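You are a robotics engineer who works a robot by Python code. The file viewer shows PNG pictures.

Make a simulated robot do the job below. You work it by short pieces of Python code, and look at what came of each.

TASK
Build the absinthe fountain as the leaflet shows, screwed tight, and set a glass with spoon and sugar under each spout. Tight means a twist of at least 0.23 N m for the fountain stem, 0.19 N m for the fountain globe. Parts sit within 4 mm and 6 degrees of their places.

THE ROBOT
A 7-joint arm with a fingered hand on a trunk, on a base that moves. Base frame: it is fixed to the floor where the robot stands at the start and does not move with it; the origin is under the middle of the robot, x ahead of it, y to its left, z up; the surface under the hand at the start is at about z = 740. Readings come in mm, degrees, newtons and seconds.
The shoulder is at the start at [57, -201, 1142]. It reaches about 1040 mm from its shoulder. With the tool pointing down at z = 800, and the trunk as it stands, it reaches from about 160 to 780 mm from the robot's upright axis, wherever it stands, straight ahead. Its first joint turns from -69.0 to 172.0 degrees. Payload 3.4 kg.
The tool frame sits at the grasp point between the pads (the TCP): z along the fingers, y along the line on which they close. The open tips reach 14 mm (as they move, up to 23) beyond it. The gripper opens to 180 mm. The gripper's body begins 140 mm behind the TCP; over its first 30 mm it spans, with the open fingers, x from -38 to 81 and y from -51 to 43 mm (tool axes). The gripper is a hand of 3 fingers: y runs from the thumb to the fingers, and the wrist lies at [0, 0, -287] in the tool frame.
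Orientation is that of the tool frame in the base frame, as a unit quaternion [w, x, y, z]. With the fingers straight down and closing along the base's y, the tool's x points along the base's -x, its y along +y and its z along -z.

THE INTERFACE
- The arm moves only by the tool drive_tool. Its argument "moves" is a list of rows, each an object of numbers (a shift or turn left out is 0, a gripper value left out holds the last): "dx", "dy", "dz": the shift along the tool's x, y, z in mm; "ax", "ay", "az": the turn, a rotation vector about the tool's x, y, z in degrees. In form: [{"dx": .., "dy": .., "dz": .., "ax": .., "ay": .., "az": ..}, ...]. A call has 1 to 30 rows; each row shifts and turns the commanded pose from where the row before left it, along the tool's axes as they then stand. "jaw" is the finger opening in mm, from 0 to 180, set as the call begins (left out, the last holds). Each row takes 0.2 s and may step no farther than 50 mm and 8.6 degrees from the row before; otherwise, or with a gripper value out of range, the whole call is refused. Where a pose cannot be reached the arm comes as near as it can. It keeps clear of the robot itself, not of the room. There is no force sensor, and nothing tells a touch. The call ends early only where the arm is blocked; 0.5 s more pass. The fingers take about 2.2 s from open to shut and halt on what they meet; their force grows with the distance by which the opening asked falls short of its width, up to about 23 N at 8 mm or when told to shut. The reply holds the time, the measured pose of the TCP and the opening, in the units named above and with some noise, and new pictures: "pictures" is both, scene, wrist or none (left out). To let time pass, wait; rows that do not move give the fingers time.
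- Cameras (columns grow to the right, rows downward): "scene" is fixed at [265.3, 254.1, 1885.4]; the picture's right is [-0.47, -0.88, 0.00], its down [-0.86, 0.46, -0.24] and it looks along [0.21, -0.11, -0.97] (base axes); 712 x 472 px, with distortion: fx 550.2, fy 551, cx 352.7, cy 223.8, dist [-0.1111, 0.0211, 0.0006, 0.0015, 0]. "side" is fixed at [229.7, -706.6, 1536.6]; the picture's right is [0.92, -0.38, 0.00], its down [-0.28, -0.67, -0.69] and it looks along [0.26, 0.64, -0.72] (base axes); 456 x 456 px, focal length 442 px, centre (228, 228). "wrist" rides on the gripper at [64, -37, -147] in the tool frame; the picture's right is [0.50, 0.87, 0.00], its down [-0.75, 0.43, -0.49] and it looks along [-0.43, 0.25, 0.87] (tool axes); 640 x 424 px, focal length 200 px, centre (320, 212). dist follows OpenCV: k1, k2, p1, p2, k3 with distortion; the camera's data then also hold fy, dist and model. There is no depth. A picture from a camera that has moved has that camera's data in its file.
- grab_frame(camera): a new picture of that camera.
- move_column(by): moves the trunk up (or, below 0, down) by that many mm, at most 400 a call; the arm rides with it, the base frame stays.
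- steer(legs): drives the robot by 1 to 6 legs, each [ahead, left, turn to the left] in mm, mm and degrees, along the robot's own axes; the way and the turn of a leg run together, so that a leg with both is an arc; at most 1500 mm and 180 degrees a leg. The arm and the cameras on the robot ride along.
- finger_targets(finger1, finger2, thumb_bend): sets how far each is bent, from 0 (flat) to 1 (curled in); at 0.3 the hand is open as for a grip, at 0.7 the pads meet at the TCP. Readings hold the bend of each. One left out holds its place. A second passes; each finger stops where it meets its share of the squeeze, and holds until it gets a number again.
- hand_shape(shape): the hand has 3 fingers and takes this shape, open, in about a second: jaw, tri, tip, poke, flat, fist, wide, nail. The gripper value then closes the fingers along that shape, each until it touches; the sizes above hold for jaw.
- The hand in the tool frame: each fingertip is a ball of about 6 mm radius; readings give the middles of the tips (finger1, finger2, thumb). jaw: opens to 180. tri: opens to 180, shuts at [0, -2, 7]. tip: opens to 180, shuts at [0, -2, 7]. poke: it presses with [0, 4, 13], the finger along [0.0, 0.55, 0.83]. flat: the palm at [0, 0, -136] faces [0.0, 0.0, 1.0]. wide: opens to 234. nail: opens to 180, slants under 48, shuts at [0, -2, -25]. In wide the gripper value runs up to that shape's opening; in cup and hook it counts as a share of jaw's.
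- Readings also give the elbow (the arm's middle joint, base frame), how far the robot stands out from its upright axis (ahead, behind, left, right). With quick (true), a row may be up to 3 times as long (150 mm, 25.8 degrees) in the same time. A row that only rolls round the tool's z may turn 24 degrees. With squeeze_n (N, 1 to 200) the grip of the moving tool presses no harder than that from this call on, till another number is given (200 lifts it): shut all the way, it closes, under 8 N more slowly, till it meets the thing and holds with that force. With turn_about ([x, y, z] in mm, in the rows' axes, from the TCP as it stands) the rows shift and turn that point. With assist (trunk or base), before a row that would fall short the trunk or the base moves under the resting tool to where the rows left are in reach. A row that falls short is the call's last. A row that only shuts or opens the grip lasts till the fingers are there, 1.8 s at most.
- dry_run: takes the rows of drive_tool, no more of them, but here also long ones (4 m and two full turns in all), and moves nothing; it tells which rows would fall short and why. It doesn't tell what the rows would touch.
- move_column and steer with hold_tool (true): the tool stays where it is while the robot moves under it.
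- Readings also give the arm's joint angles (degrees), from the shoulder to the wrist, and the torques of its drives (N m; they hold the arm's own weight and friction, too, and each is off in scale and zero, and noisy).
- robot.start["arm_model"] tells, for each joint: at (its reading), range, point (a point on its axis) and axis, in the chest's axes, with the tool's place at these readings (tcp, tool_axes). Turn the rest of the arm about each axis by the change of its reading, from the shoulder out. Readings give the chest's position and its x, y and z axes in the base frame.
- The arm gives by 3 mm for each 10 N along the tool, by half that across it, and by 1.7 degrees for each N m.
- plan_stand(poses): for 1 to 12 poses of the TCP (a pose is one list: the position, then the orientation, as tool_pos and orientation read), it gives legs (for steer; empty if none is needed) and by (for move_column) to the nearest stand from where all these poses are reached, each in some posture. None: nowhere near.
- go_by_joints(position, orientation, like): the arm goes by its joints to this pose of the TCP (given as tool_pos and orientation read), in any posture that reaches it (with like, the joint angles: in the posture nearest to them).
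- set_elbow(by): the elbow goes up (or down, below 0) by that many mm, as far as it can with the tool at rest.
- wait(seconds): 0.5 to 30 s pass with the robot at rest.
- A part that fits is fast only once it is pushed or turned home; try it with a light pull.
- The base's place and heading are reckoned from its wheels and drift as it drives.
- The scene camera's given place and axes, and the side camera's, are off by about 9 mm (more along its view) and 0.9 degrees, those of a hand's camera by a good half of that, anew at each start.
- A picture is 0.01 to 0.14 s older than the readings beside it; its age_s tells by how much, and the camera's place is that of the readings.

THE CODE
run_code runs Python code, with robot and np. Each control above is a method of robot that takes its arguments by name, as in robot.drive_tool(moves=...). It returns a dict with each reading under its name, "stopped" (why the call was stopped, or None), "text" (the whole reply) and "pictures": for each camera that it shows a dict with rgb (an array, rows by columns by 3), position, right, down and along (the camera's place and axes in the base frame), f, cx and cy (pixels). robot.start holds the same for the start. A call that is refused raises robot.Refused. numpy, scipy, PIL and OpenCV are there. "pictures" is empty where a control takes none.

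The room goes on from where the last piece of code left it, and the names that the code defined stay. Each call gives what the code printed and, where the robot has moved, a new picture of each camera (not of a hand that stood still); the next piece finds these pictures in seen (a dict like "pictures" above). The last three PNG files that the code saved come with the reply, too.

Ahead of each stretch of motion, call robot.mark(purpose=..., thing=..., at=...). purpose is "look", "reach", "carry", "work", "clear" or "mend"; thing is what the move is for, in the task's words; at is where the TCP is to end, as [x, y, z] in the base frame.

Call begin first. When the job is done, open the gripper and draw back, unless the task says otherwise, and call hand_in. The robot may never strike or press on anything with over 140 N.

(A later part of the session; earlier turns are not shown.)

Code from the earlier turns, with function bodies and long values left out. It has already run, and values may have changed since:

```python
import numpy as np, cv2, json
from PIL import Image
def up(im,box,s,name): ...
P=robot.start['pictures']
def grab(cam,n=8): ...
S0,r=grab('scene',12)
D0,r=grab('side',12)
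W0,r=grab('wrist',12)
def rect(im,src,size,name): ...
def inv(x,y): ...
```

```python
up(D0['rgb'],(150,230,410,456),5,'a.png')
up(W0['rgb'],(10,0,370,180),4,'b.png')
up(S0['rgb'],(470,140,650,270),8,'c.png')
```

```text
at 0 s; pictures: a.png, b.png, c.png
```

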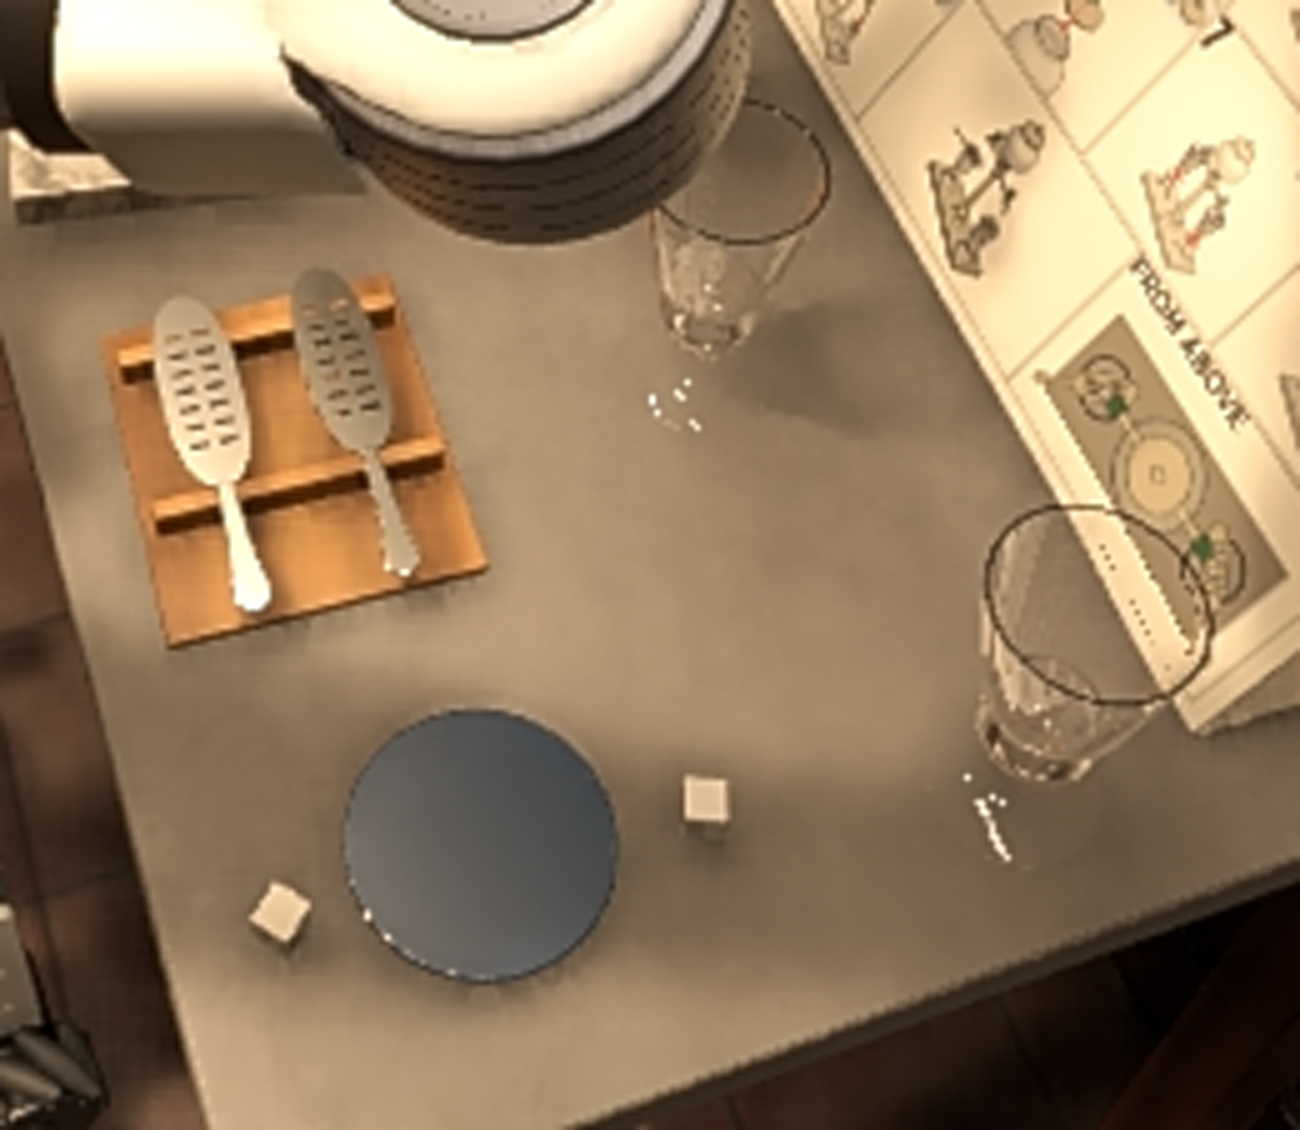

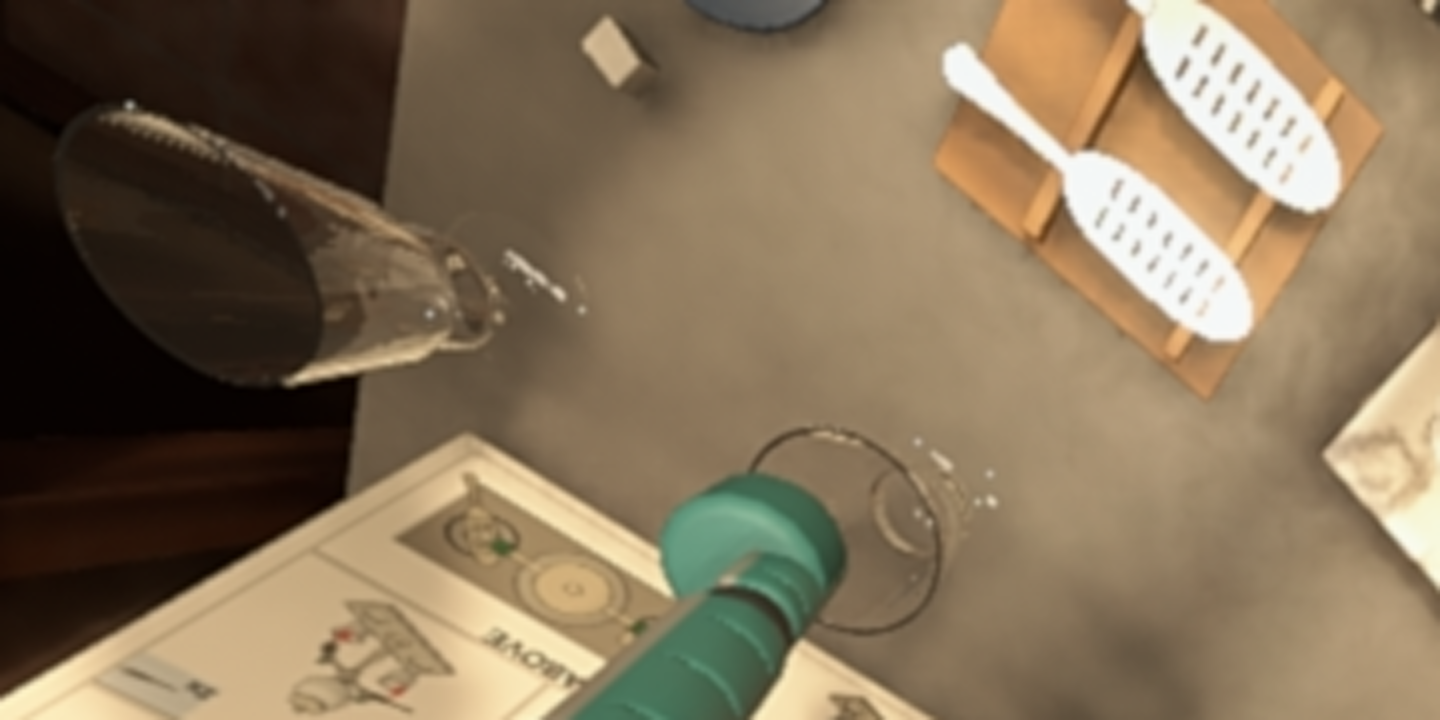

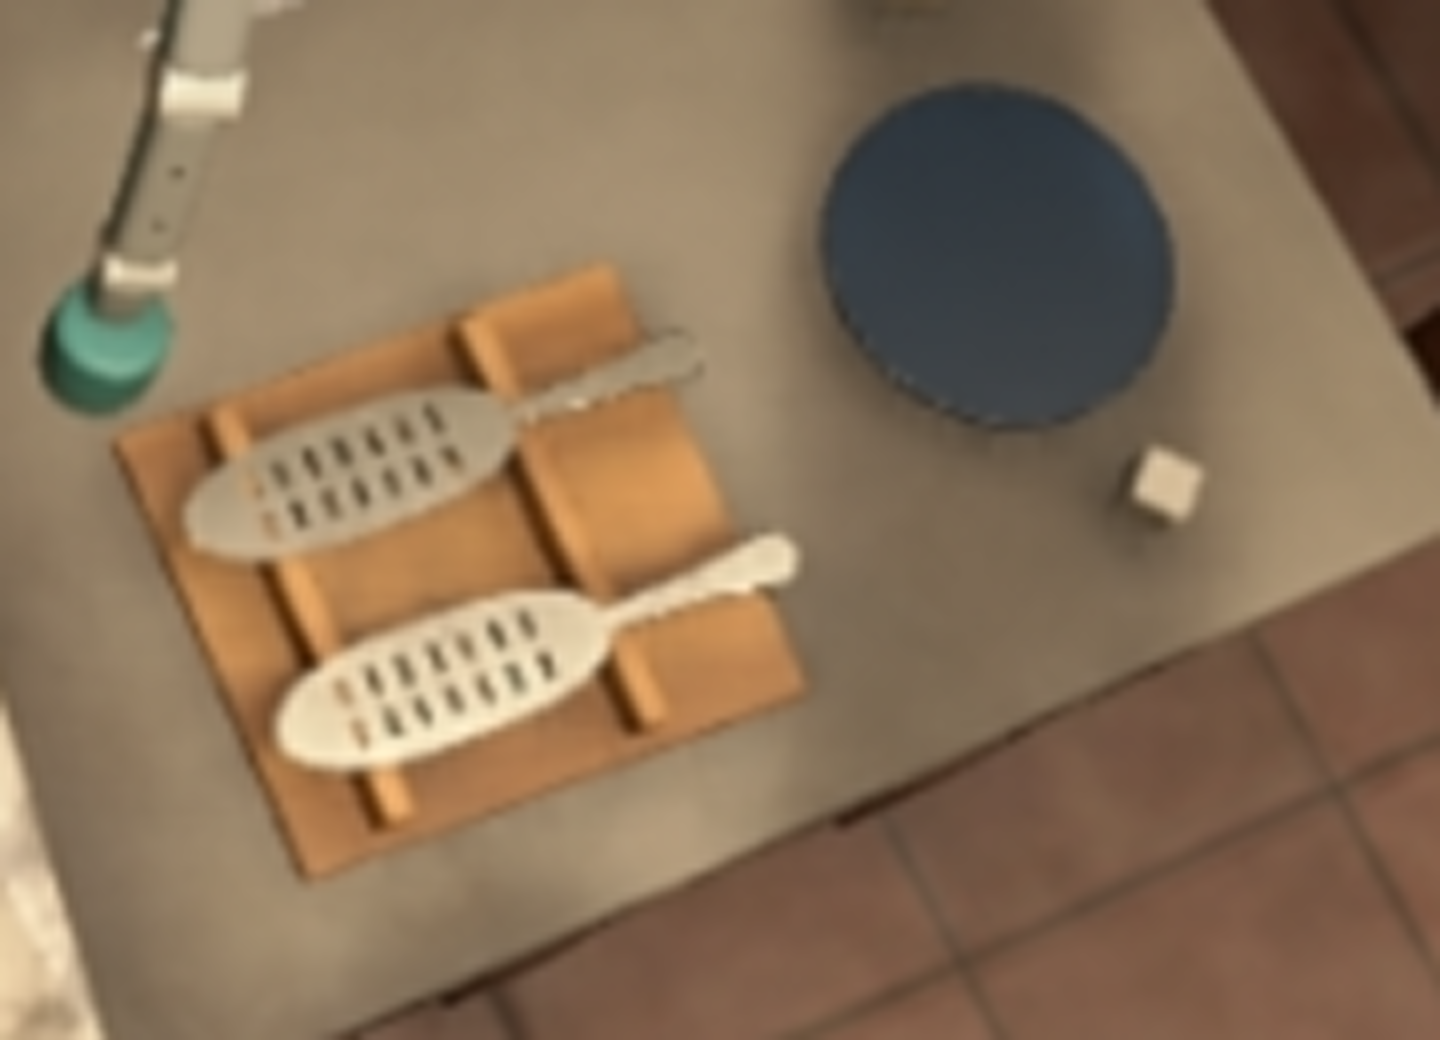

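```python
from scipy.spatial.transform import Rotation as Rot
from scipy.optimize import least_squares
np.set_printoptions(precision=2,suppress=True,linewidth=160)
def cam_of(p):
    R=np.array([p['right'],p['down'],p['along']],float).T
    U,_,Vt=np.linalg.svd(R); R=U@Vt
    return dict(R=R,t=np.array(p['position'],float),fx=p['f'],fy=p.get('fy',p['f']),cx=p['cx'],cy=p['cy'],dist=np.array(p.get('dist',np.zeros(5)),float))
def proj(c,X):
    X=np.atleast_2d(np.array(X,float)); Y=(X-c['t'])@c['R']
    x=Y[:,0]/Y[:,2]; y=Y[:,1]/Y[:,2]; k1,k2,p1,p2,k3=c['dist']; r2=x*x+y*y
    d=1+k1*r2+k2*r2**2+k3*r2**3
    xd=x*d+2*p1*x*y+p2*(r2+2*x*x); yd=y*d+p1*(r2+2*y*y)+2*p2*x*y
    return np.stack([c['fx']*xd+c['cx'],c['fy']*yd+c['cy']],1)
def ray(c,uv):
    xd=(uv[0]-c['cx'])/c['fx']; yd=(uv[1]-c['cy'])/c['fy']; x,y=xd,yd; k1,k2,p1,p2,k3=c['dist']
    for i in range(20):
        r2=x*x+y*y; d=1+k1*r2+k2*r2**2+k3*r2**3
        x,y=(xd-2*p1*x*y-p2*(r2+2*x*x))/d,(yd-p1*(r2+2*y*y)-2*p2*x*y)/d
    v=c['R']@np.array([x,y,1.]); return v/np.linalg.norm(v)
def hit(c,uv,z):
    v=ray(c,uv); return c['t']+v*(z-c['t'][2])/v[2]
def tri(obs):
    A=np.zeros((3,3)); b=np.zeros(3)
    for c,uv in obs:
        v=ray(c,uv); M=np.eye(3)-np.outer(v,v); A+=M; b+=M@c['t']
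    X=np.linalg.solve(A,b)
    r=least_squares(lambda X:np.concatenate([proj(c,X)[0]-uv for c,uv in obs]),X)
    return r.x,r.fun
cS=cam_of(S0); cD=cam_of(D0); cW=cam_of(W0)
def z_(x0,y0,s): return lambda X,Y:np.array([x0+(X+.5)/s,y0+(Y+.5)/s])
s1=z_(40,90,4); s2=z_(290,30,4); s3=z_(470,140,8); d1=z_(95,85,8); d2=z_(150,230,5); w1=z_(340,130,5); w2=z_(10,0,4)
OBS={
 'tabNL':dict(S=s1(400,1364),D=d1(46,187),W=w1(1289,533)),
 'tabFL':dict(S=s1(76,299),W=w1(455,1035)),
 'brdNL':dict(S=s1(472,1269),D=d1(128,212),W=w1(1215,541)),
 'brdNR':dict(S=s1(1081,967),D=d1(329,692)),
 'brdFR':dict(S=s1(823,426),D=d1(1156,492),W=w1(342,670)),
 'brdFL':dict(S=s1(250,706),D=d1(858,66)),
 'marFL':dict(S=s2(48,868),D=d1(818,659),W=w1(477,448)),
 'marFR':dict(S=s2(696,713),W=w2(1323,455)),
 'marNR':dict(S=s2(773,966),D=d2(14,200)),
 'rackFL':dict(S=s3(113,440),D=d2(388,275),W=w2(1210,400)),
 'rackNL':dict(S=s3(305,882),D=d2(102,340),W=w2(1385,128)),
 'rackNR':dict(S=s3(806,688),D=d2(169,644)),
 'rackFR':dict(S=s3(612,260),D=d2(487,566),W=w2(935,159)),
 'sug1':dict(S=s2(1178,424),D=d2(706,798),W=w2(612,52)),
 'sug2':dict(S=s3(1168,484),D=d2(281,911)),
 'tapF':dict(S=s1(682,376),D=d1(1222,339),W=w1(366,787)),
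 'tapN':dict(S=s1(893,1085),D=d1(210,482)),
 'lidknob':dict(S=s1(650,1113),D=d1(237,253),W=w1(1135,524)),
 'stemtop':dict(S=s1(1123,342),D=d1(1020,190),W=w1(528,802)),
 'stemcollar':dict(S=s1(1128,371),D=d1(1024,315),W=w1(463,707)),
 'hub':dict(S=s1(646,882),D=d1(514,231)),
 'leafL':dict(S=s2(398,369),D=np.array([301.7,223.6]),W=np.array([640-(330+37/4),424-(60+593/4)])),
 'leafR':dict(S=s2(1059,141),D=d2(1198,730),W=w2(468,433)),
 'pin':dict(S=s2(412,912),W=w1(424,112)),
 'spNtip':dict(S=s3(798,555),D=d2(255,610)),
 'glass2rim':dict(S=s2(1195,128),D=d2(1100,603)),
}
C0=dict(S=cS,D=cD,W=cW)
for k,o in OBS.items():
    X,e=tri([(C0[c],uv) for c,uv in o.items()]); print(k,X,e)
```

```text
tabNL [343.37 703.06 738.22] [-0.7  -0.75 -0.16 -4.54 -0.95 -4.26]
tabFL [940.89 638.09 764.4 ] [ 0.18  1.14 -1.41  1.45]
brdNL [368.73 644.95 752.94] [-1.   -1.12 -0.21 -4.6  -0.82 -4.84]
brdNR [360.69 303.19 736.38] [-0.44 -0.97 -1.39  0.42]
brdFR [681.4  295.74 752.07] [-0.83 -1.04 -0.35 -3.21 -0.92 -4.16]
brdFL [690.94 641.26 735.55] [ 0.06  0.19  0.3  -0.12]
marFL [525.58 239.64 761.76] [-2.07 -2.08 -0.88 -3.5  -1.09 -5.51]
marFR [443.48 -95.43 772.26] [-5.26 -4.12  0.74 -5.3 ]
marNR [302.64 -72.65 753.02] [-1.28 -2.65 -3.01  0.87]
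rackFL [ 453.31 -158.83  732.62] [-6.43 -2.61 -1.07 -0.75 -1.94 -5.3 ]
rackNL [ 323.49 -140.81  726.77] [-7.15 -2.56 -1.53  0.03 -1.89 -4.19]
rackNR [ 299.34 -297.89  742.69] [-1.82 -3.76 -3.53  1.04]
rackFR [ 434.29 -309.61  730.51] [-8.09 -2.7  -1.12  0.68 -1.6  -4.17]
sug1 [ 468.19 -432.92  740.24] [-8.74 -3.73 -0.6   1.2  -0.35 -4.18]
sug2 [ 301.63 -415.01  756.05] [-2.41 -5.   -4.19  1.25]
tapF [733.12 349.74 775.95] [-0.51 -0.74 -0.03 -3.94 -0.93 -4.38]
tapN [349.52 412.91 757.92] [-0.15 -0.33 -0.5   0.15]
lidknob [391.76 519.43 799.43] [-1.12 -1.29 -0.58 -4.52 -0.91 -4.58]
stemtop [571.22 155.33 986.97] [-1.26 -2.93 -0.68 -5.02  0.07 -4.86]
stemcollar [571.98 155.75 944.63] [-1.55 -2.59 -0.78 -5.16 -0.49 -5.32]
hub [491.03 473.63 796.24] [ 0.07  0.18  0.28 -0.1 ]
leafL [693.04 -60.96 749.04] [-2.98 -2.6  -1.34 -2.33 -1.67 -5.64]
leafR [ 653.9  -477.74  735.79] [-8.24 -4.07 -1.3   0.49 -1.44 -5.47]
pin [417.37  88.67 786.3 ] [-3.92 -3.85  1.2  -4.86]
spNtip [ 331.58 -307.38  762.4 ] [-1.93 -4.19 -3.88  1.2 ]
glass2rim [ 571.83 -470.99  879.1 ] [-1.04 -4.02 -2.9   1.31]
at 0 s; pictures: none, as the robot has not moved
```

```python
def qR(q): return Rot.from_quat([q[1],q[2],q[3],q[0]]).as_matrix()
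def Rq(R):
    q=Rot.from_matrix(R).as_quat(); return [float(q[3]),float(q[0]),float(q[1]),float(q[2])]
st=robot.start
Rt=qR(st['orientation']); pt=np.array(st['tool_pos'])
tips=np.array(st['fingertips'])@Rt.T+pt
print(tips)
def show(p,box,s,name,pts=(),c=None,lines=(),gamma=1.0,grid=0,ret=False):
    im=p['rgb'] if isinstance(p,dict) else p
    x0,y0,x1,y1=[int(v) for v in box]
    H,W=im.shape[:2]
    pad=300
    imp=cv2.copyMakeBorder(im,pad,pad,pad,pad,cv2.BORDER_CONSTANT)
    o=cv2.resize(imp[y0+pad:y1+pad,x0+pad:x1+pad],None,fx=s,fy=s,interpolation=cv2.INTER_CUBIC)
    if gamma!=1: o=(255*(o/255.)**gamma).astype(np.uint8)
    o=np.ascontiguousarray(o)
    T=lambda uv:tuple(int(round(v*16)) for v in ((uv[0]-x0)*s-.5,(uv[1]-y0)*s-.5))
    for q in pts:
        uv=proj(c,q)[0] if len(q)==3 else q
        cv2.circle(o,T(uv),3*16,(255,0,0),1,cv2.LINE_AA,4)
    for L in lines:
        L=np.array(L); uv=proj(c,L) if L.shape[1]==3 else L
        for a,b in zip(uv[:-1],uv[1:]):
            if np.abs(np.r_[a,b]).max()<5000: cv2.line(o,T(a),T(b),(0,255,255),1,cv2.LINE_AA,4)
    if grid:
        for x in range((x0//grid+1)*grid,x1,grid):
            cv2.line(o,((x-x0)*s,0),((x-x0)*s,8),(255,255,0),1); cv2.putText(o,str(x),((x-x0)*s-12,20),0,.4,(255,255,0))
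        for y in range((y0//grid+1)*grid,y1,grid):
            cv2.line(o,(0,(y-y0)*s),(8,(y-y0)*s),(255,255,0),1); cv2.putText(o,str(y),(10,(y-y0)*s+4),0,.4,(255,255,0))
    if ret: return o
    Image.fromarray(o).save(name)
def sph(c,X,r):
    v=np.array(X)-c['t']; v/=np.linalg.norm(v); a=np.cross(v,[.3,.2,.9]); a/=np.linalg.norm(a); b=np.cross(v,a)
    t=np.linspace(0,2*np.pi,40); return X+r*(np.outer(np.cos(t),a)+np.outer(np.sin(t),b))
def circ(X,r,n=60):
    t=np.linspace(0,2*np.pi,n); return np.array(X,float)+r*np.stack([np.cos(t),np.sin(t),0*t],1)
show(W0,(120,90,560,340),3,'a.png',tips,cW,[sph(cW,t,6) for t in tips])
show(S0,(400,40,600,210),6,'b.png',tips,cS,[sph(cS,t,6) for t in tips])
show(D0,(160,40,300,170),8,'c.png',tips,cD,[sph(cD,t,6) for t in tips])
```

```text
[[ 431.   -56.7 1046.9]
 [ 596.9  -56.9 1047.1]
 [ 513.4 -201.3 1046.6]]
at 0 s; pictures: a.png, b.png, c.png
```

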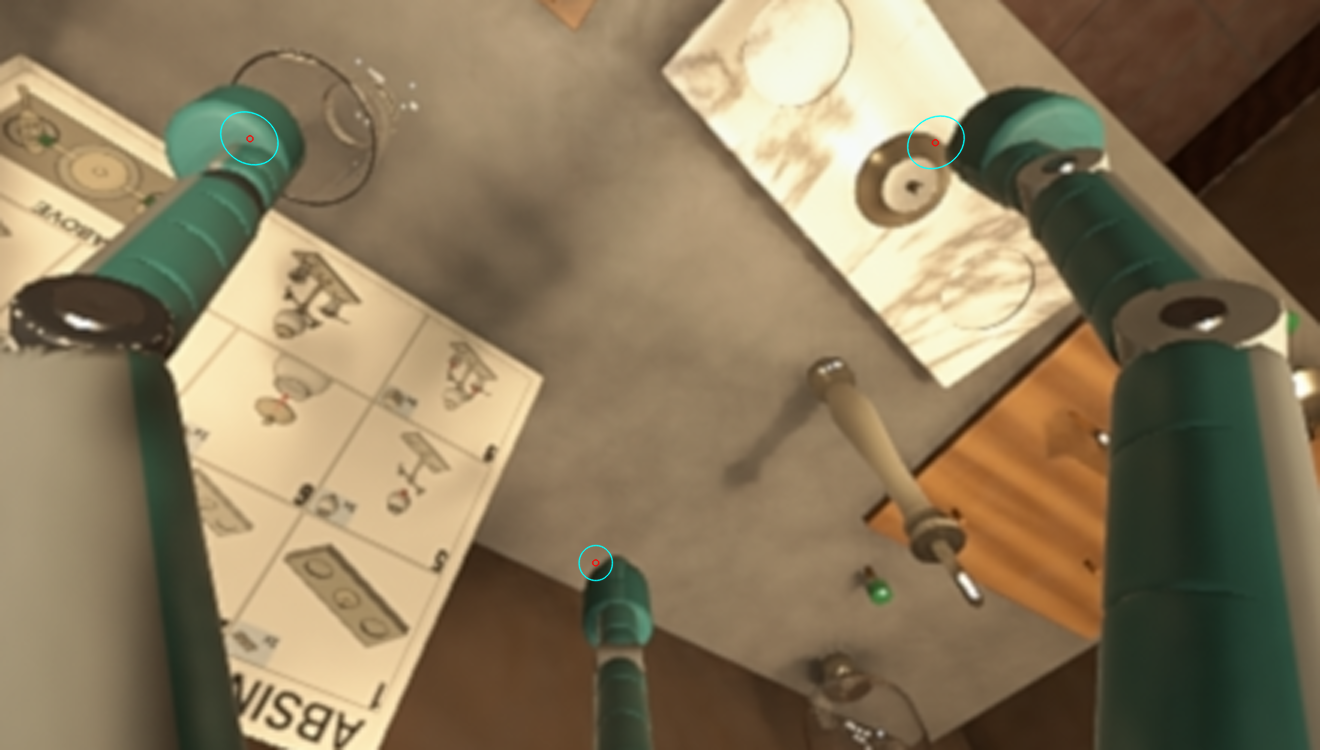

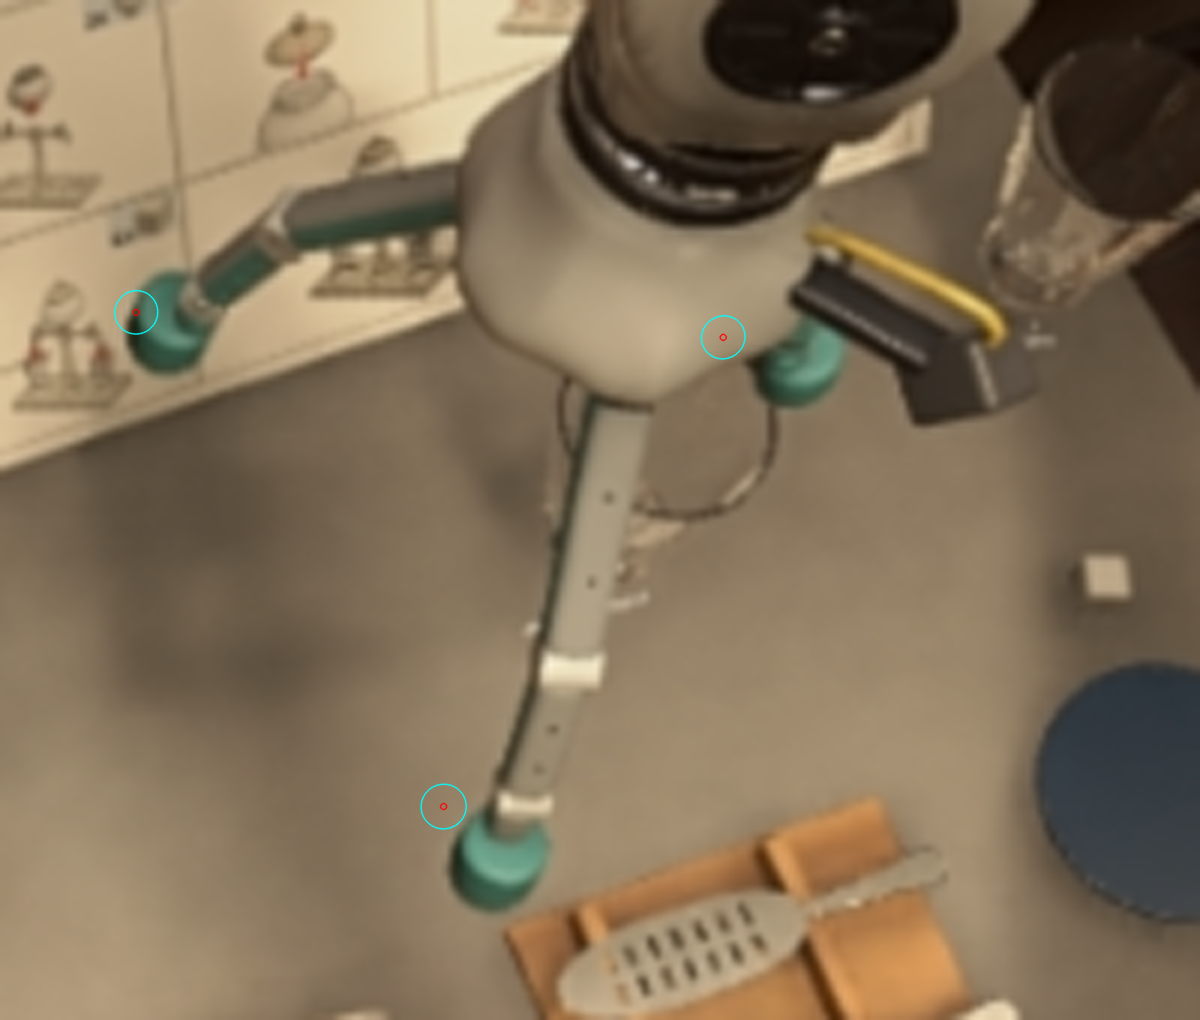

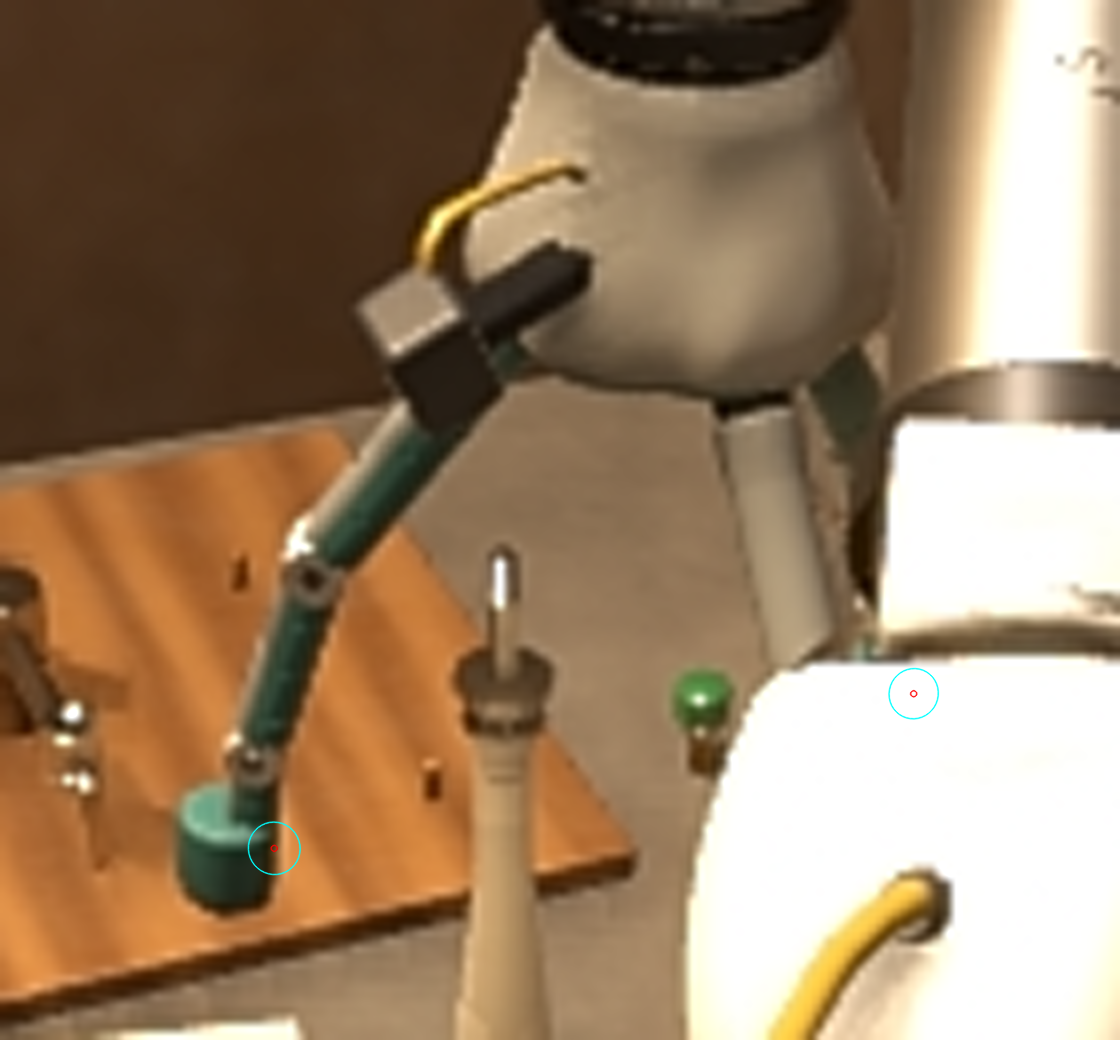

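```python
# nominal wrist camera in tool frame
Rwc0=Rt.T@cW['R']; twc0=Rt.T@(cW['t']-pt)
print(Rwc0,twc0)
def pert(c,v):
    d=dict(c); d['R']=c['R']@Rot.from_rotvec(np.radians(v[3:6])).as_matrix(); d['t']=c['t']+v[:3]; return d
names=list(OBS)
X0=np.array([tri([(C0[c],uv) for c,uv in OBS[k].items()])[0] for k in names])
groups=[['tabNL','tabFL'],['brdNL','brdNR','brdFR','brdFL'],['marFL','marFR','marNR'],['rackFL','rackNL','rackNR','rackFR'],['sug1','sug2'],['tapF','tapN'],['leafL','leafR']]
def res(v):
    C={k:pert(C0[k],v[6*i:6*i+6]) for i,k in enumerate('SDW')}
    X=dict(zip(names,v[18:].reshape(-1,3)))
    r=[v[0:3]/6,v[3:6]/.6,v[6:9]/6,v[9:12]/.6,v[12:15]/3,v[15:18]/.35]
    for k in names:
        for c,uv in OBS[k].items(): r.append((proj(C[c],X[k])[0]-uv)/.35)
    for g in groups:
        z=np.array([X[k][2] for k in g]); r.append((z-z.mean())/.3)
    r.append((X['stemtop'][:2]-X['stemcollar'][:2])/.5)
    r.append([(X['tabNL'][2]-740)/4])
    return np.concatenate(r)
sol=least_squares(res,np.r_[np.zeros(18),X0.ravel()],loss='soft_l1')
v=sol.x; print(v[:18].reshape(3,6))
C1={k:pert(C0[k],v[6*i:6*i+6]) for i,k in enumerate('SDW')}
X1=dict(zip(names,v[18:].reshape(-1,3)))
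for k in names: print(k,X1[k],np.concatenate([proj(C1[c],X1[k])[0]-uv for c,uv in OBS[k].items()]))
```

```text
[[ 0.5  -0.75 -0.42]
 [ 0.87  0.43  0.25]
 [-0.   -0.49  0.87]] [  62.9  -35.5 -146.6]
[[ 2.82  4.18 -2.79  0.54 -0.56 -0.72]
 [ 0.18  4.36  5.79  0.44  0.26  0.13]
 [-0.7  -2.13  0.33 -0.01 -0.28 -0.19]]
tabNL [350.75 708.47 738.61] [-0.07 -0.12  0.04  0.1   0.13 -0.1 ]
tabFL [971.61 664.33 738.61] [ 0.03  0.42 -4.2   1.09]
brdNL [376.02 651.47 752.12] [-0.28 -0.05 -0.02  0.18 -0.08 -0.77]
brdNR [372.3  309.44 752.02] [-0.02 -0.17 -0.27 -0.03]
brdFR [693.64 306.36 751.97] [ 0.32  0.08  0.23 -0.11  0.28  0.48]
brdFL [696.78 648.23 752.04] [-0.08 -0.25 -0.84  0.21]
marFL [535.5  247.34 762.43] [-0.15 -0.11 -0.06 -0.03 -0.04 -0.32]
marFR [452.44 -95.08 762.42] [-0.09  0.01 -0.05 -0.06]
marNR [316.41 -62.69 762.38] [ 0.07 -0.06 -0.05 -0.11]
rackFL [ 460.33 -155.02  746.3 ] [ 0.29  0.13 -0.03 -0.16 -0.08  0.16]
rackNL [ 332.12 -138.93  746.23] [ 0.48 -0.44 -0.02 -0.27  0.23  0.  ]
rackNR [ 313.11 -286.96  746.38] [-0.01  0.38  0.29  0.05]
rackFR [ 440.33 -304.59  746.44] [-0.12  0.78 -0.15  0.43 -0.26  0.37]
sug1 [ 473.27 -426.05  757.56] [-0.    0.13  0.27 -0.09  0.05 -0.1 ]
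sug2 [ 314.86 -404.31  757.58] [-0.07 -0.06 -0.06  0.05]
tapF [746.53 362.17 774.14] [ 0.1   0.11  0.43 -0.52  0.08 -0.13]
tapN [360.27 417.35 774.2 ] [0.   0.14 0.25 0.08]
lidknob [399.43 525.44 799.87] [ 0.06  0.04 -0.18 -0.02 -0.1   0.16]
stemtop [581.33 165.17 983.2 ] [-0.03 -0.02  0.1   0.27 -0.11  0.26]
stemcollar [581.78 165.07 941.58] [ 0.09  0.27 -0.09 -0.28 -0.01 -0.09]
hub [499.56 479.21 812.26] [ 0.05  0.14  0.25 -0.07]
leafL [706.05 -52.74 748.76] [-0.07 -0.32  0.03  0.22  0.47 -0.16]
leafR [ 659.38 -471.27  748.69] [-0.05 -0.59 -0.2  -0.02 -0.02 -0.09]
pin [425.48  92.46 779.39] [-0.13 -0.14  0.05 -0.18]
spNtip [ 345.32 -296.28  766.1 ] [-0.07 -0.18 -0.16  0.05]
glass2rim [ 588.37 -459.5   875.98] [ 0.01  0.04  0.03 -0.01]
at 0 s; pictures: none, as the robot has not moved
```

```python
for i in range(5):
    r=robot.wait(seconds=0.5); print(r['tool_pos'],r['orientation'],r['joint angles'],r['joint torques'],r['robot x, y, heading'],r['finger_gap'])
    p=robot.grab_frame(camera='wrist')['pictures']['wrist']; print('   ',p['position'],np.round(p['right'],4).tolist(),np.round(p['along'],4).tolist())
print(r['text'])
def rev(c,xy,prof,z0=0):
    # silhouette-free: rings
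    return [circ([xy[0],xy[1],z0+z],r) for r,z in prof]
def multi(items,name,ncol=None):
    h=max(i.shape[0] for i in items)
    o=np.hstack([cv2.copyMakeBorder(i,0,h-i.shape[0],0,4,cv2.BORDER_CONSTANT) for i in items]); Image.fromarray(o).save(name)
def around(p,c,X,hw,s,lines=(),pts=(),gamma=1,grid=10,hh=None):
    u=proj(c,X)[0]; hh=hh or hw
    return show(p,(u[0]-hw,u[1]-hh,u[0]+hw,u[1]+hh),s,None,pts,c,lines,gamma,grid,True)
L=[circ([425.7,92.4,762.4],34),circ([425.7,92.4,774],19)]
multi([around(S0,C1['S'],[425.7,92.4,770],25,14,L),around(W0,C1['W'],[425.7,92.4,770],25,14,L)],'a.png')
L=rev(None,(581.5,165.1),[(17,0),(17,12),(17,203),(4,245)],738.6)
multi([around(S0,C1['S'],[581.5,165.1,870],22,10,L,hh=40),around(W0,C1['W'],[581.5,165.1,890],45,8,L,hh=50),around(D0,C1['D'],[581.5,165.1,870],20,8,L,hh=50)],'b.png')
```

```text
[513.3, -103.5, 1054.2] [-0.001, 0.0, 1.0, 0.0] [103.1, 34.8, -67.7, 93.7, -82.9, 115.3, 151.5] [17.05, 0.57, 8.25, -1.82, 0.82, 0.11, 0.04] [-0.5, 2.4, 0.0] 180.0
    [ 450.3 -140.3 1200.6] [-0.4999, 0.8661, 0.0038] [0.4241, 0.2486, -0.8708]
[514.1, -101.9, 1054.0] [-0.001, 0.0, 1.0, 0.0] [103.1, 34.7, -67.7, 93.5, -83.0, 115.3, 151.3] [18.12, -0.27, 7.75, -1.77, 0.79, 0.18, 0.08] [-0.5, 2.4, 0.0] 180.0
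    [ 451.1 -140.2 1200.4] [-0.5, 0.866, 0.0039] [0.4237, 0.2486, -0.871]
[514.1, -101.9, 1054.1] [-0.001, 0.0, 1.0, 0.0] [103.1, 34.7, -67.7, 93.5, -83.0, 115.3, 151.3] [18.0, -0.13, 7.4, -1.92, 0.81, 0.11, 0.07] [-0.5, 2.4, 0.0] 180.0
    [ 451.1 -140.1 1200.4] [-0.5, 0.866, 0.0039] [0.4238, 0.2487, -0.871]
[514.1, -101.9, 1054.1] [-0.001, 0.0, 1.0, 0.0] [103.1, 34.7, -67.7, 93.5, -83.0, 115.3, 151.3] [18.5, 0.5, 6.78, -1.4, 0.75, 0.05, -0.04] [-0.5, 2.4, 0.0] 180.0
    [ 451.1 -140.1 1200.4] [-0.5, 0.866, 0.0039] [0.4239, 0.2487, -0.871]
[514.1, -101.9, 1054.1] [-0.001, 0.0, 1.0, 0.0] [103.1, 34.7, -67.7, 93.5, -83.0, 115.3, 151.3] [18.07, 0.15, 7.5, -2.23, 0.81, 0.1, 0.06] [-0.5, 2.4, 0.0] 180.0
    [ 451.1 -140.1 1200.4] [-0.5, 0.866, 0.0039] [0.4239, 0.2487, -0.871]
clock: 2.5
tool_pos: [514.1, -101.9, 1054.1]
orientation: [-0.001, 0.0, 1.0, 0.0]
finger_gap: 180.0
shape: jaw
bend: [0.3, 0.3, 0.3]
fingertips: [[82.6, 47.8, 7.2], [-83.3, 47.6, 7.0], [0.2, -96.8, 7.5]]
joint angles: [103.1, 34.7, -67.7, 93.5, -83.0, 115.3, 151.3]
joint torques: [18.07, 0.15, 7.5, -2.23, 0.81, 0.1, 0.06]
elbow: [390.3, -394.5, 1190.1]
trunk travel left (down, up): [-250.0, 292.0]
robot x, y, heading: [-0.5, 2.4, 0.0]
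stands out: [627.0, 255.0, 237.0, 483.0]
chest position: [41.1, -4.2, 1143.3]
chest axes: [[0.9918, 0.0005, -0.1275], [0.0, 1.0, 0.0037], [0.1275, -0.0036, 0.9918]]
at 3 s; pictures: scene, wrist, side, a.png, b.png
```

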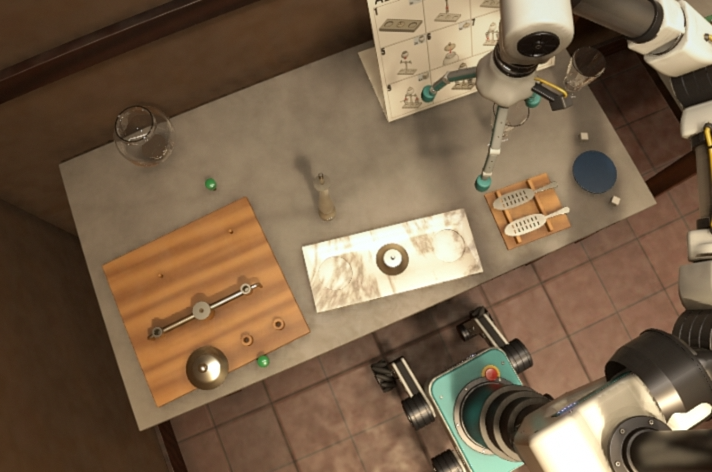

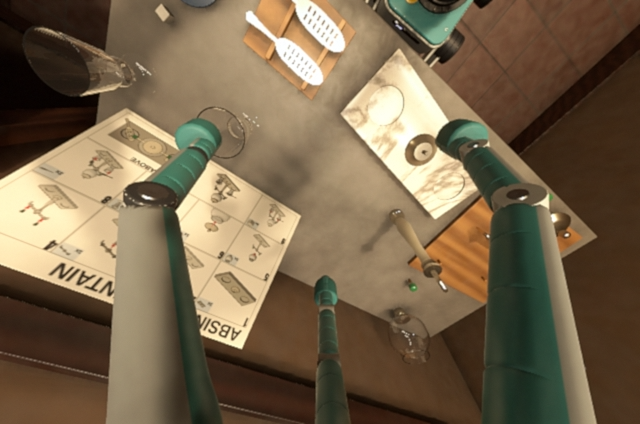

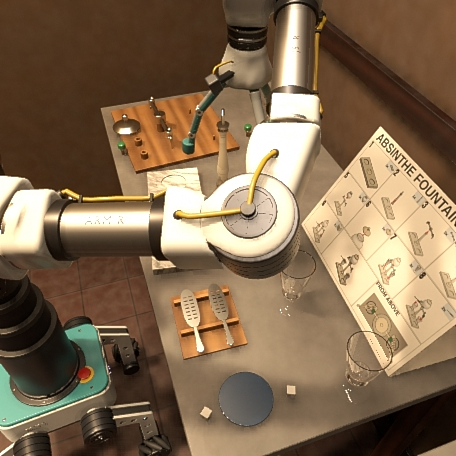

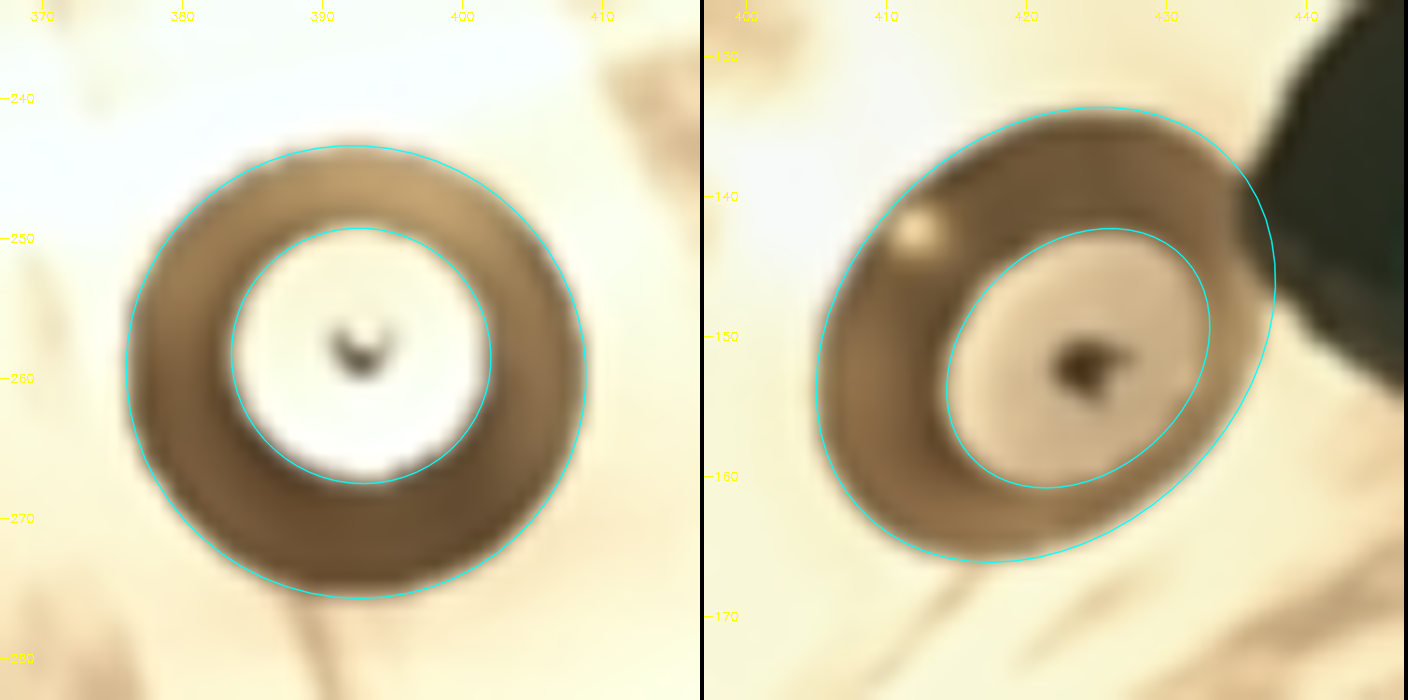

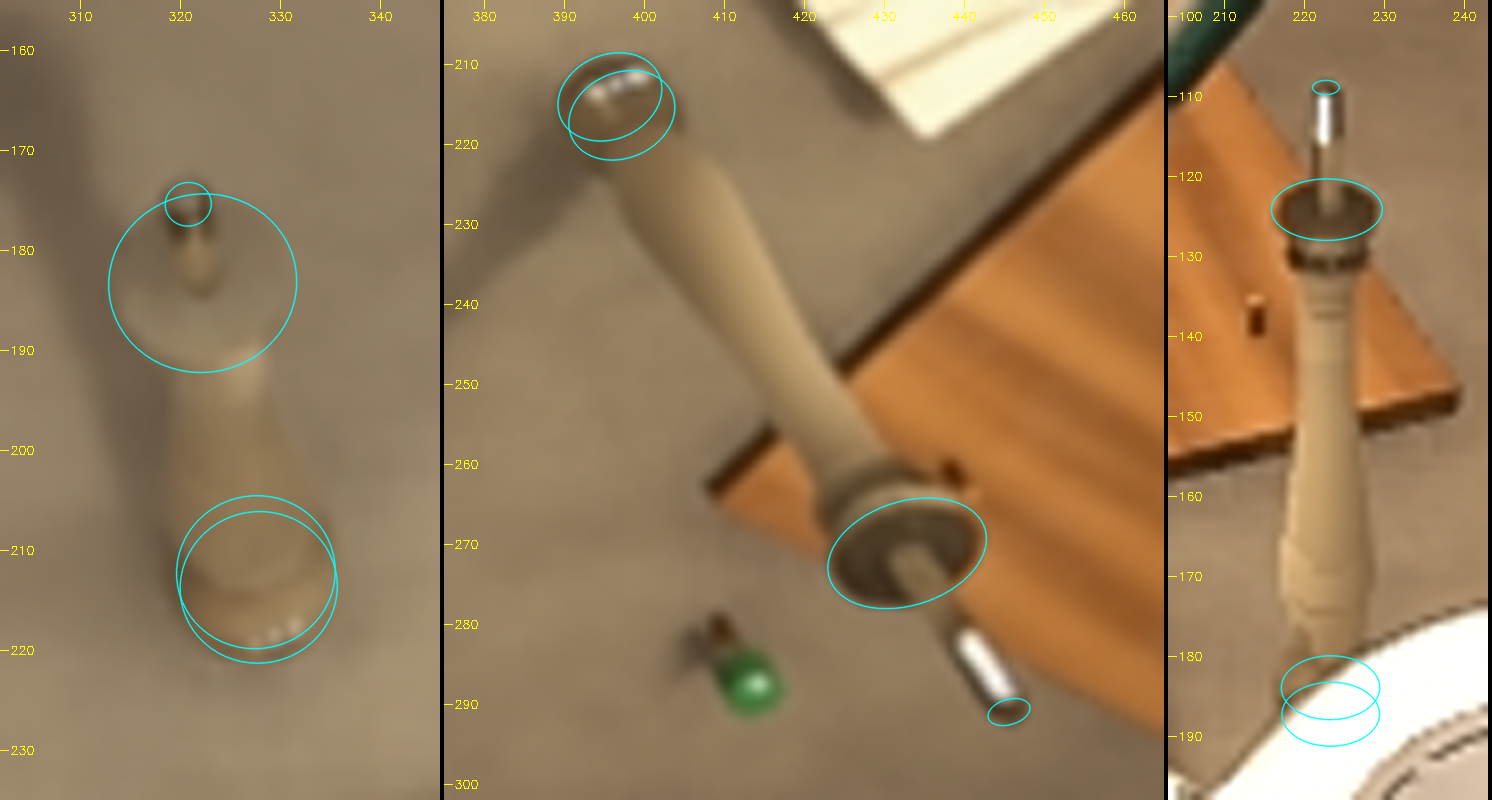

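```python
cS1,cD1,cW1=C1['S'],C1['D'],C1['W']
print('globe rim',tri([(cS1,s1(377,135)),(cW1,w1(380,1137))]))
print('globe body',tri([(cS1,s1(418,185)),(cW1,w1(347,1040))]))
print('globe foot',hit(cW1,w1(292,905),738.6))
print('sockR',tri([(cS1,s1(822,795)),(cD1,d1(592,352))]),'sockL',tri([(cS1,s1(468,968)),(cD1,d1(453,103))]))
print(hit(cS1,s1(822,795),815),hit(cS1,s1(468,968),815),hit(cS1,s1(884,782),785),hit(cS1,s1(437,992),785))
print('glass1',tri([(cS1,s2(885,315)),(cD1,d2(738,171)),(cW1,w2(843,531))]))
print('recess',hit(cS1,s2(183,971),762.4),hit(cS1,s2(635,862),762.4))
print('table near edge',hit(cS1,s2(1466,691),738.6),'far',hit(cS1,s2(0,165),738.6))
print('leaflet top',tri([(cD1,np.array([380.2,126.2])),(cW1,np.array([640-(330+275/4),424-(60+60/4)]))]))
G=np.array([880,470.])
L=rev(None,(869,478),[(15,0),(26,30),(66,100),(38,170)],738.6)
multi([around(S0,cS1,[869,478,840],45,8,L,gamma=.7),around(W0,cW1,[869,478,840],35,10,L,gamma=.7,hh=38)],'a.png')
```

```text
globe rim (array([885.58, 439.  , 894.41]), array([-0.02, -0.26,  0.29, -0.26]))
globe body (array([882.61, 439.37, 839.58]), array([-0.04, -0.45,  0.51, -0.48]))
globe foot [894.11 445.8  738.6 ]
sockR (array([498.9 , 383.09, 815.8 ]), array([-0.1 , -0.26, -0.39,  0.14])) sockL (array([501.16, 574.59, 815.52]), array([-0.08, -0.2 , -0.33,  0.11]))
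[498.52 383.22 815.  ] [500.86 574.75 815.  ] [496.62 355.89 785.  ] [503.56 602.64 785.  ]
glass1 (array([ 567.22, -251.46,  876.3 ]), array([ 0.72,  1.23, -0.09,  0.17, -0.45,  1.1 ]))
recess [454.51 209.07 762.4 ] [397.18 -26.1  762.4 ]
table near edge [ 267.61 -497.23  738.6 ] far [932.28  89.02 738.6 ]
leaflet top (array([ 852.99,  -71.13, 1011.61]), array([ 0.14, -0.87, -0.13, -0.63]))
at 3 s; pictures: a.png
```

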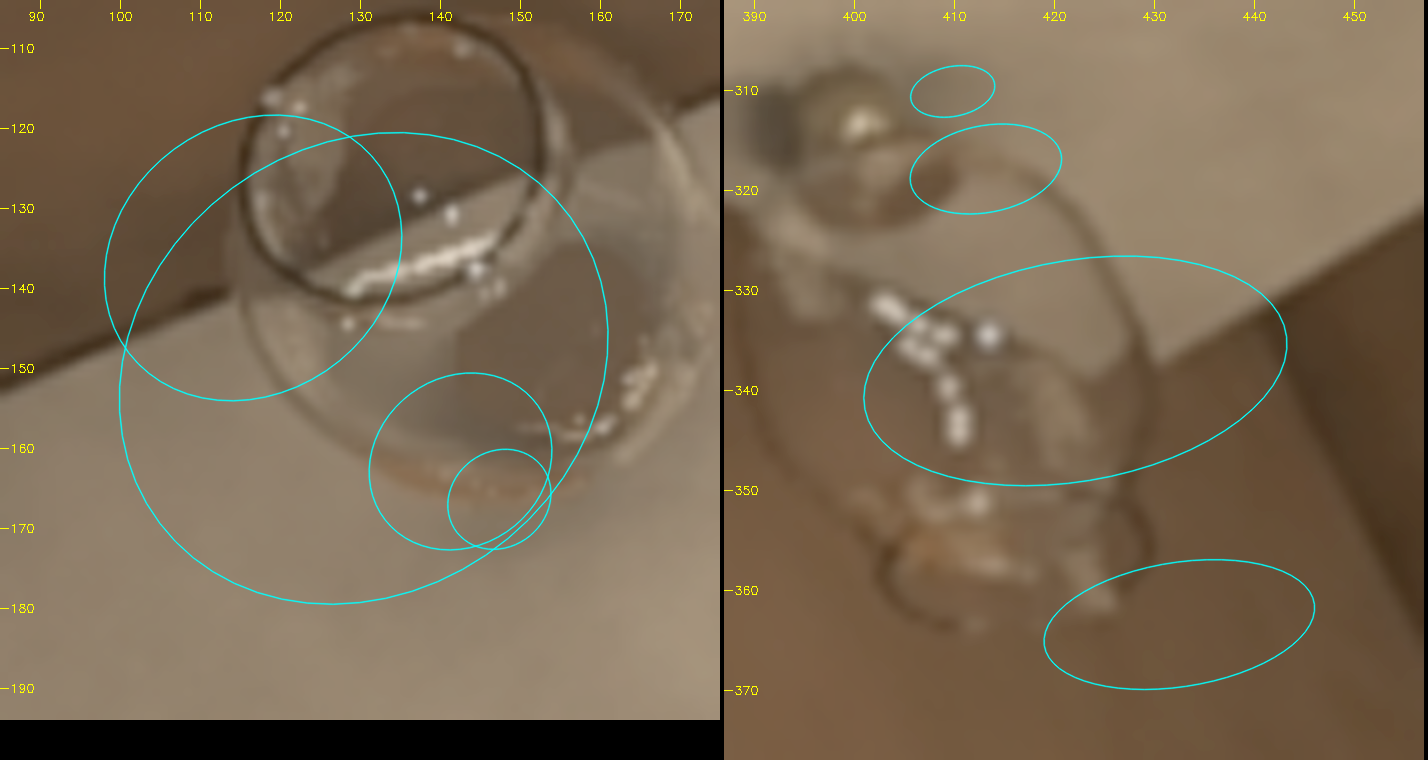

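```python
def Rdown(yaw): # tool down, yaw (deg, ccw from above) from the start orientation
    return Rot.from_euler('z',yaw,degrees=True).as_matrix()@np.diag([-1.,1,-1])
def pose(p,R): return [float(x) for x in p]+Rq(R)
PP=[(581,165,935),(426,92,972),(500,479,800),(426,92,1060),(746,362,774),(360,417,774),(885,439,885),(426,92,1190),(399,525,800),(426,92,1250)]
for sub in (PP,PP[:6],[PP[6]],[PP[9]],PP[:8]):
    r=robot.plan_stand(poses=[pose(p,Rdown(90)) for p in sub]); print({k:v for k,v in r.items() if k!='pictures'})
AM=st['arm_model']
def fk(q,full=False):
    R=np.eye(3); t=np.zeros(3); pts=[]; axs=[]
    for i in range(7):
        a=np.array(AM['axis'][i]); p=np.array(AM['point'][i])
        pts.append(R@p+t); axs.append(R@a)
        Ri=Rot.from_rotvec(a*np.radians(q[i]-AM['at'][i])).as_matrix()
        t=R@(p-Ri@p)+t; R=R@Ri
    P=R@np.array(AM['tcp'])+t; Rr=R@np.array(AM['tool_axes']).T
    return (P,Rr,np.array(pts),np.array(axs)) if full else (P,Rr)
def chest(r): return np.array(r['chest position']),np.array(r['chest axes']).T
cp,cR=chest(st); P,Rr,pts,axs=fk(st['joint angles'],True); print(cR@P+cp,cR@Rr,pts@cR.T+cp)
```

```text
{'stopped': None, 'text': 'legs: [[75.0, 375.0, 0.0], [0.0, 0.0, 30.0]]\nby: 0.0', 'legs': [[75.0, 375.0, 0.0], [0.0, 0.0, 30.0]], 'by': 0.0}
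{'stopped': None, 'text': 'legs: [[150.0, 225.0, 0.0]]\nby: -100.0', 'legs': [[150.0, 225.0, 0.0]], 'by': -100.0}
{'stopped': None, 'text': 'legs: [[225.0, 225.0, 0.0], [0.0, 0.0, 30.0]]\nby: -100.0', 'legs': [[225.0, 225.0, 0.0], [0.0, 0.0, 30.0]], 'by': -100.0}
{'stopped': None, 'text': 'legs: []\nby: 100.0', 'legs': [], 'by': 100.0}
{'stopped': None, 'text': 'legs: [[150.0, 300.0, 0.0], [0.0, 0.0, 15.0]]\nby: -100.0', 'legs': [[150.0, 300.0, 0.0], [0.0, 0.0, 15.0]], 'by': -100.0}
[ 509.62  -98.94 1056.93] [[-1. -0.  0.]
 [-0.  1. -0.]
 [-0. -0. -1.]] [[  56.45 -126.09 1141.48]
 [  56.49 -201.   1141.5 ]
 [ 150.77 -266.71 1151.57]
 [ 386.51 -395.61 1189.08]
 [ 462.67 -322.   1241.25]
 [ 508.6   -98.2  1344.08]
 [ 508.71  -98.38 1289.13]]
at 3 s; pictures: scene, wrist, side
```

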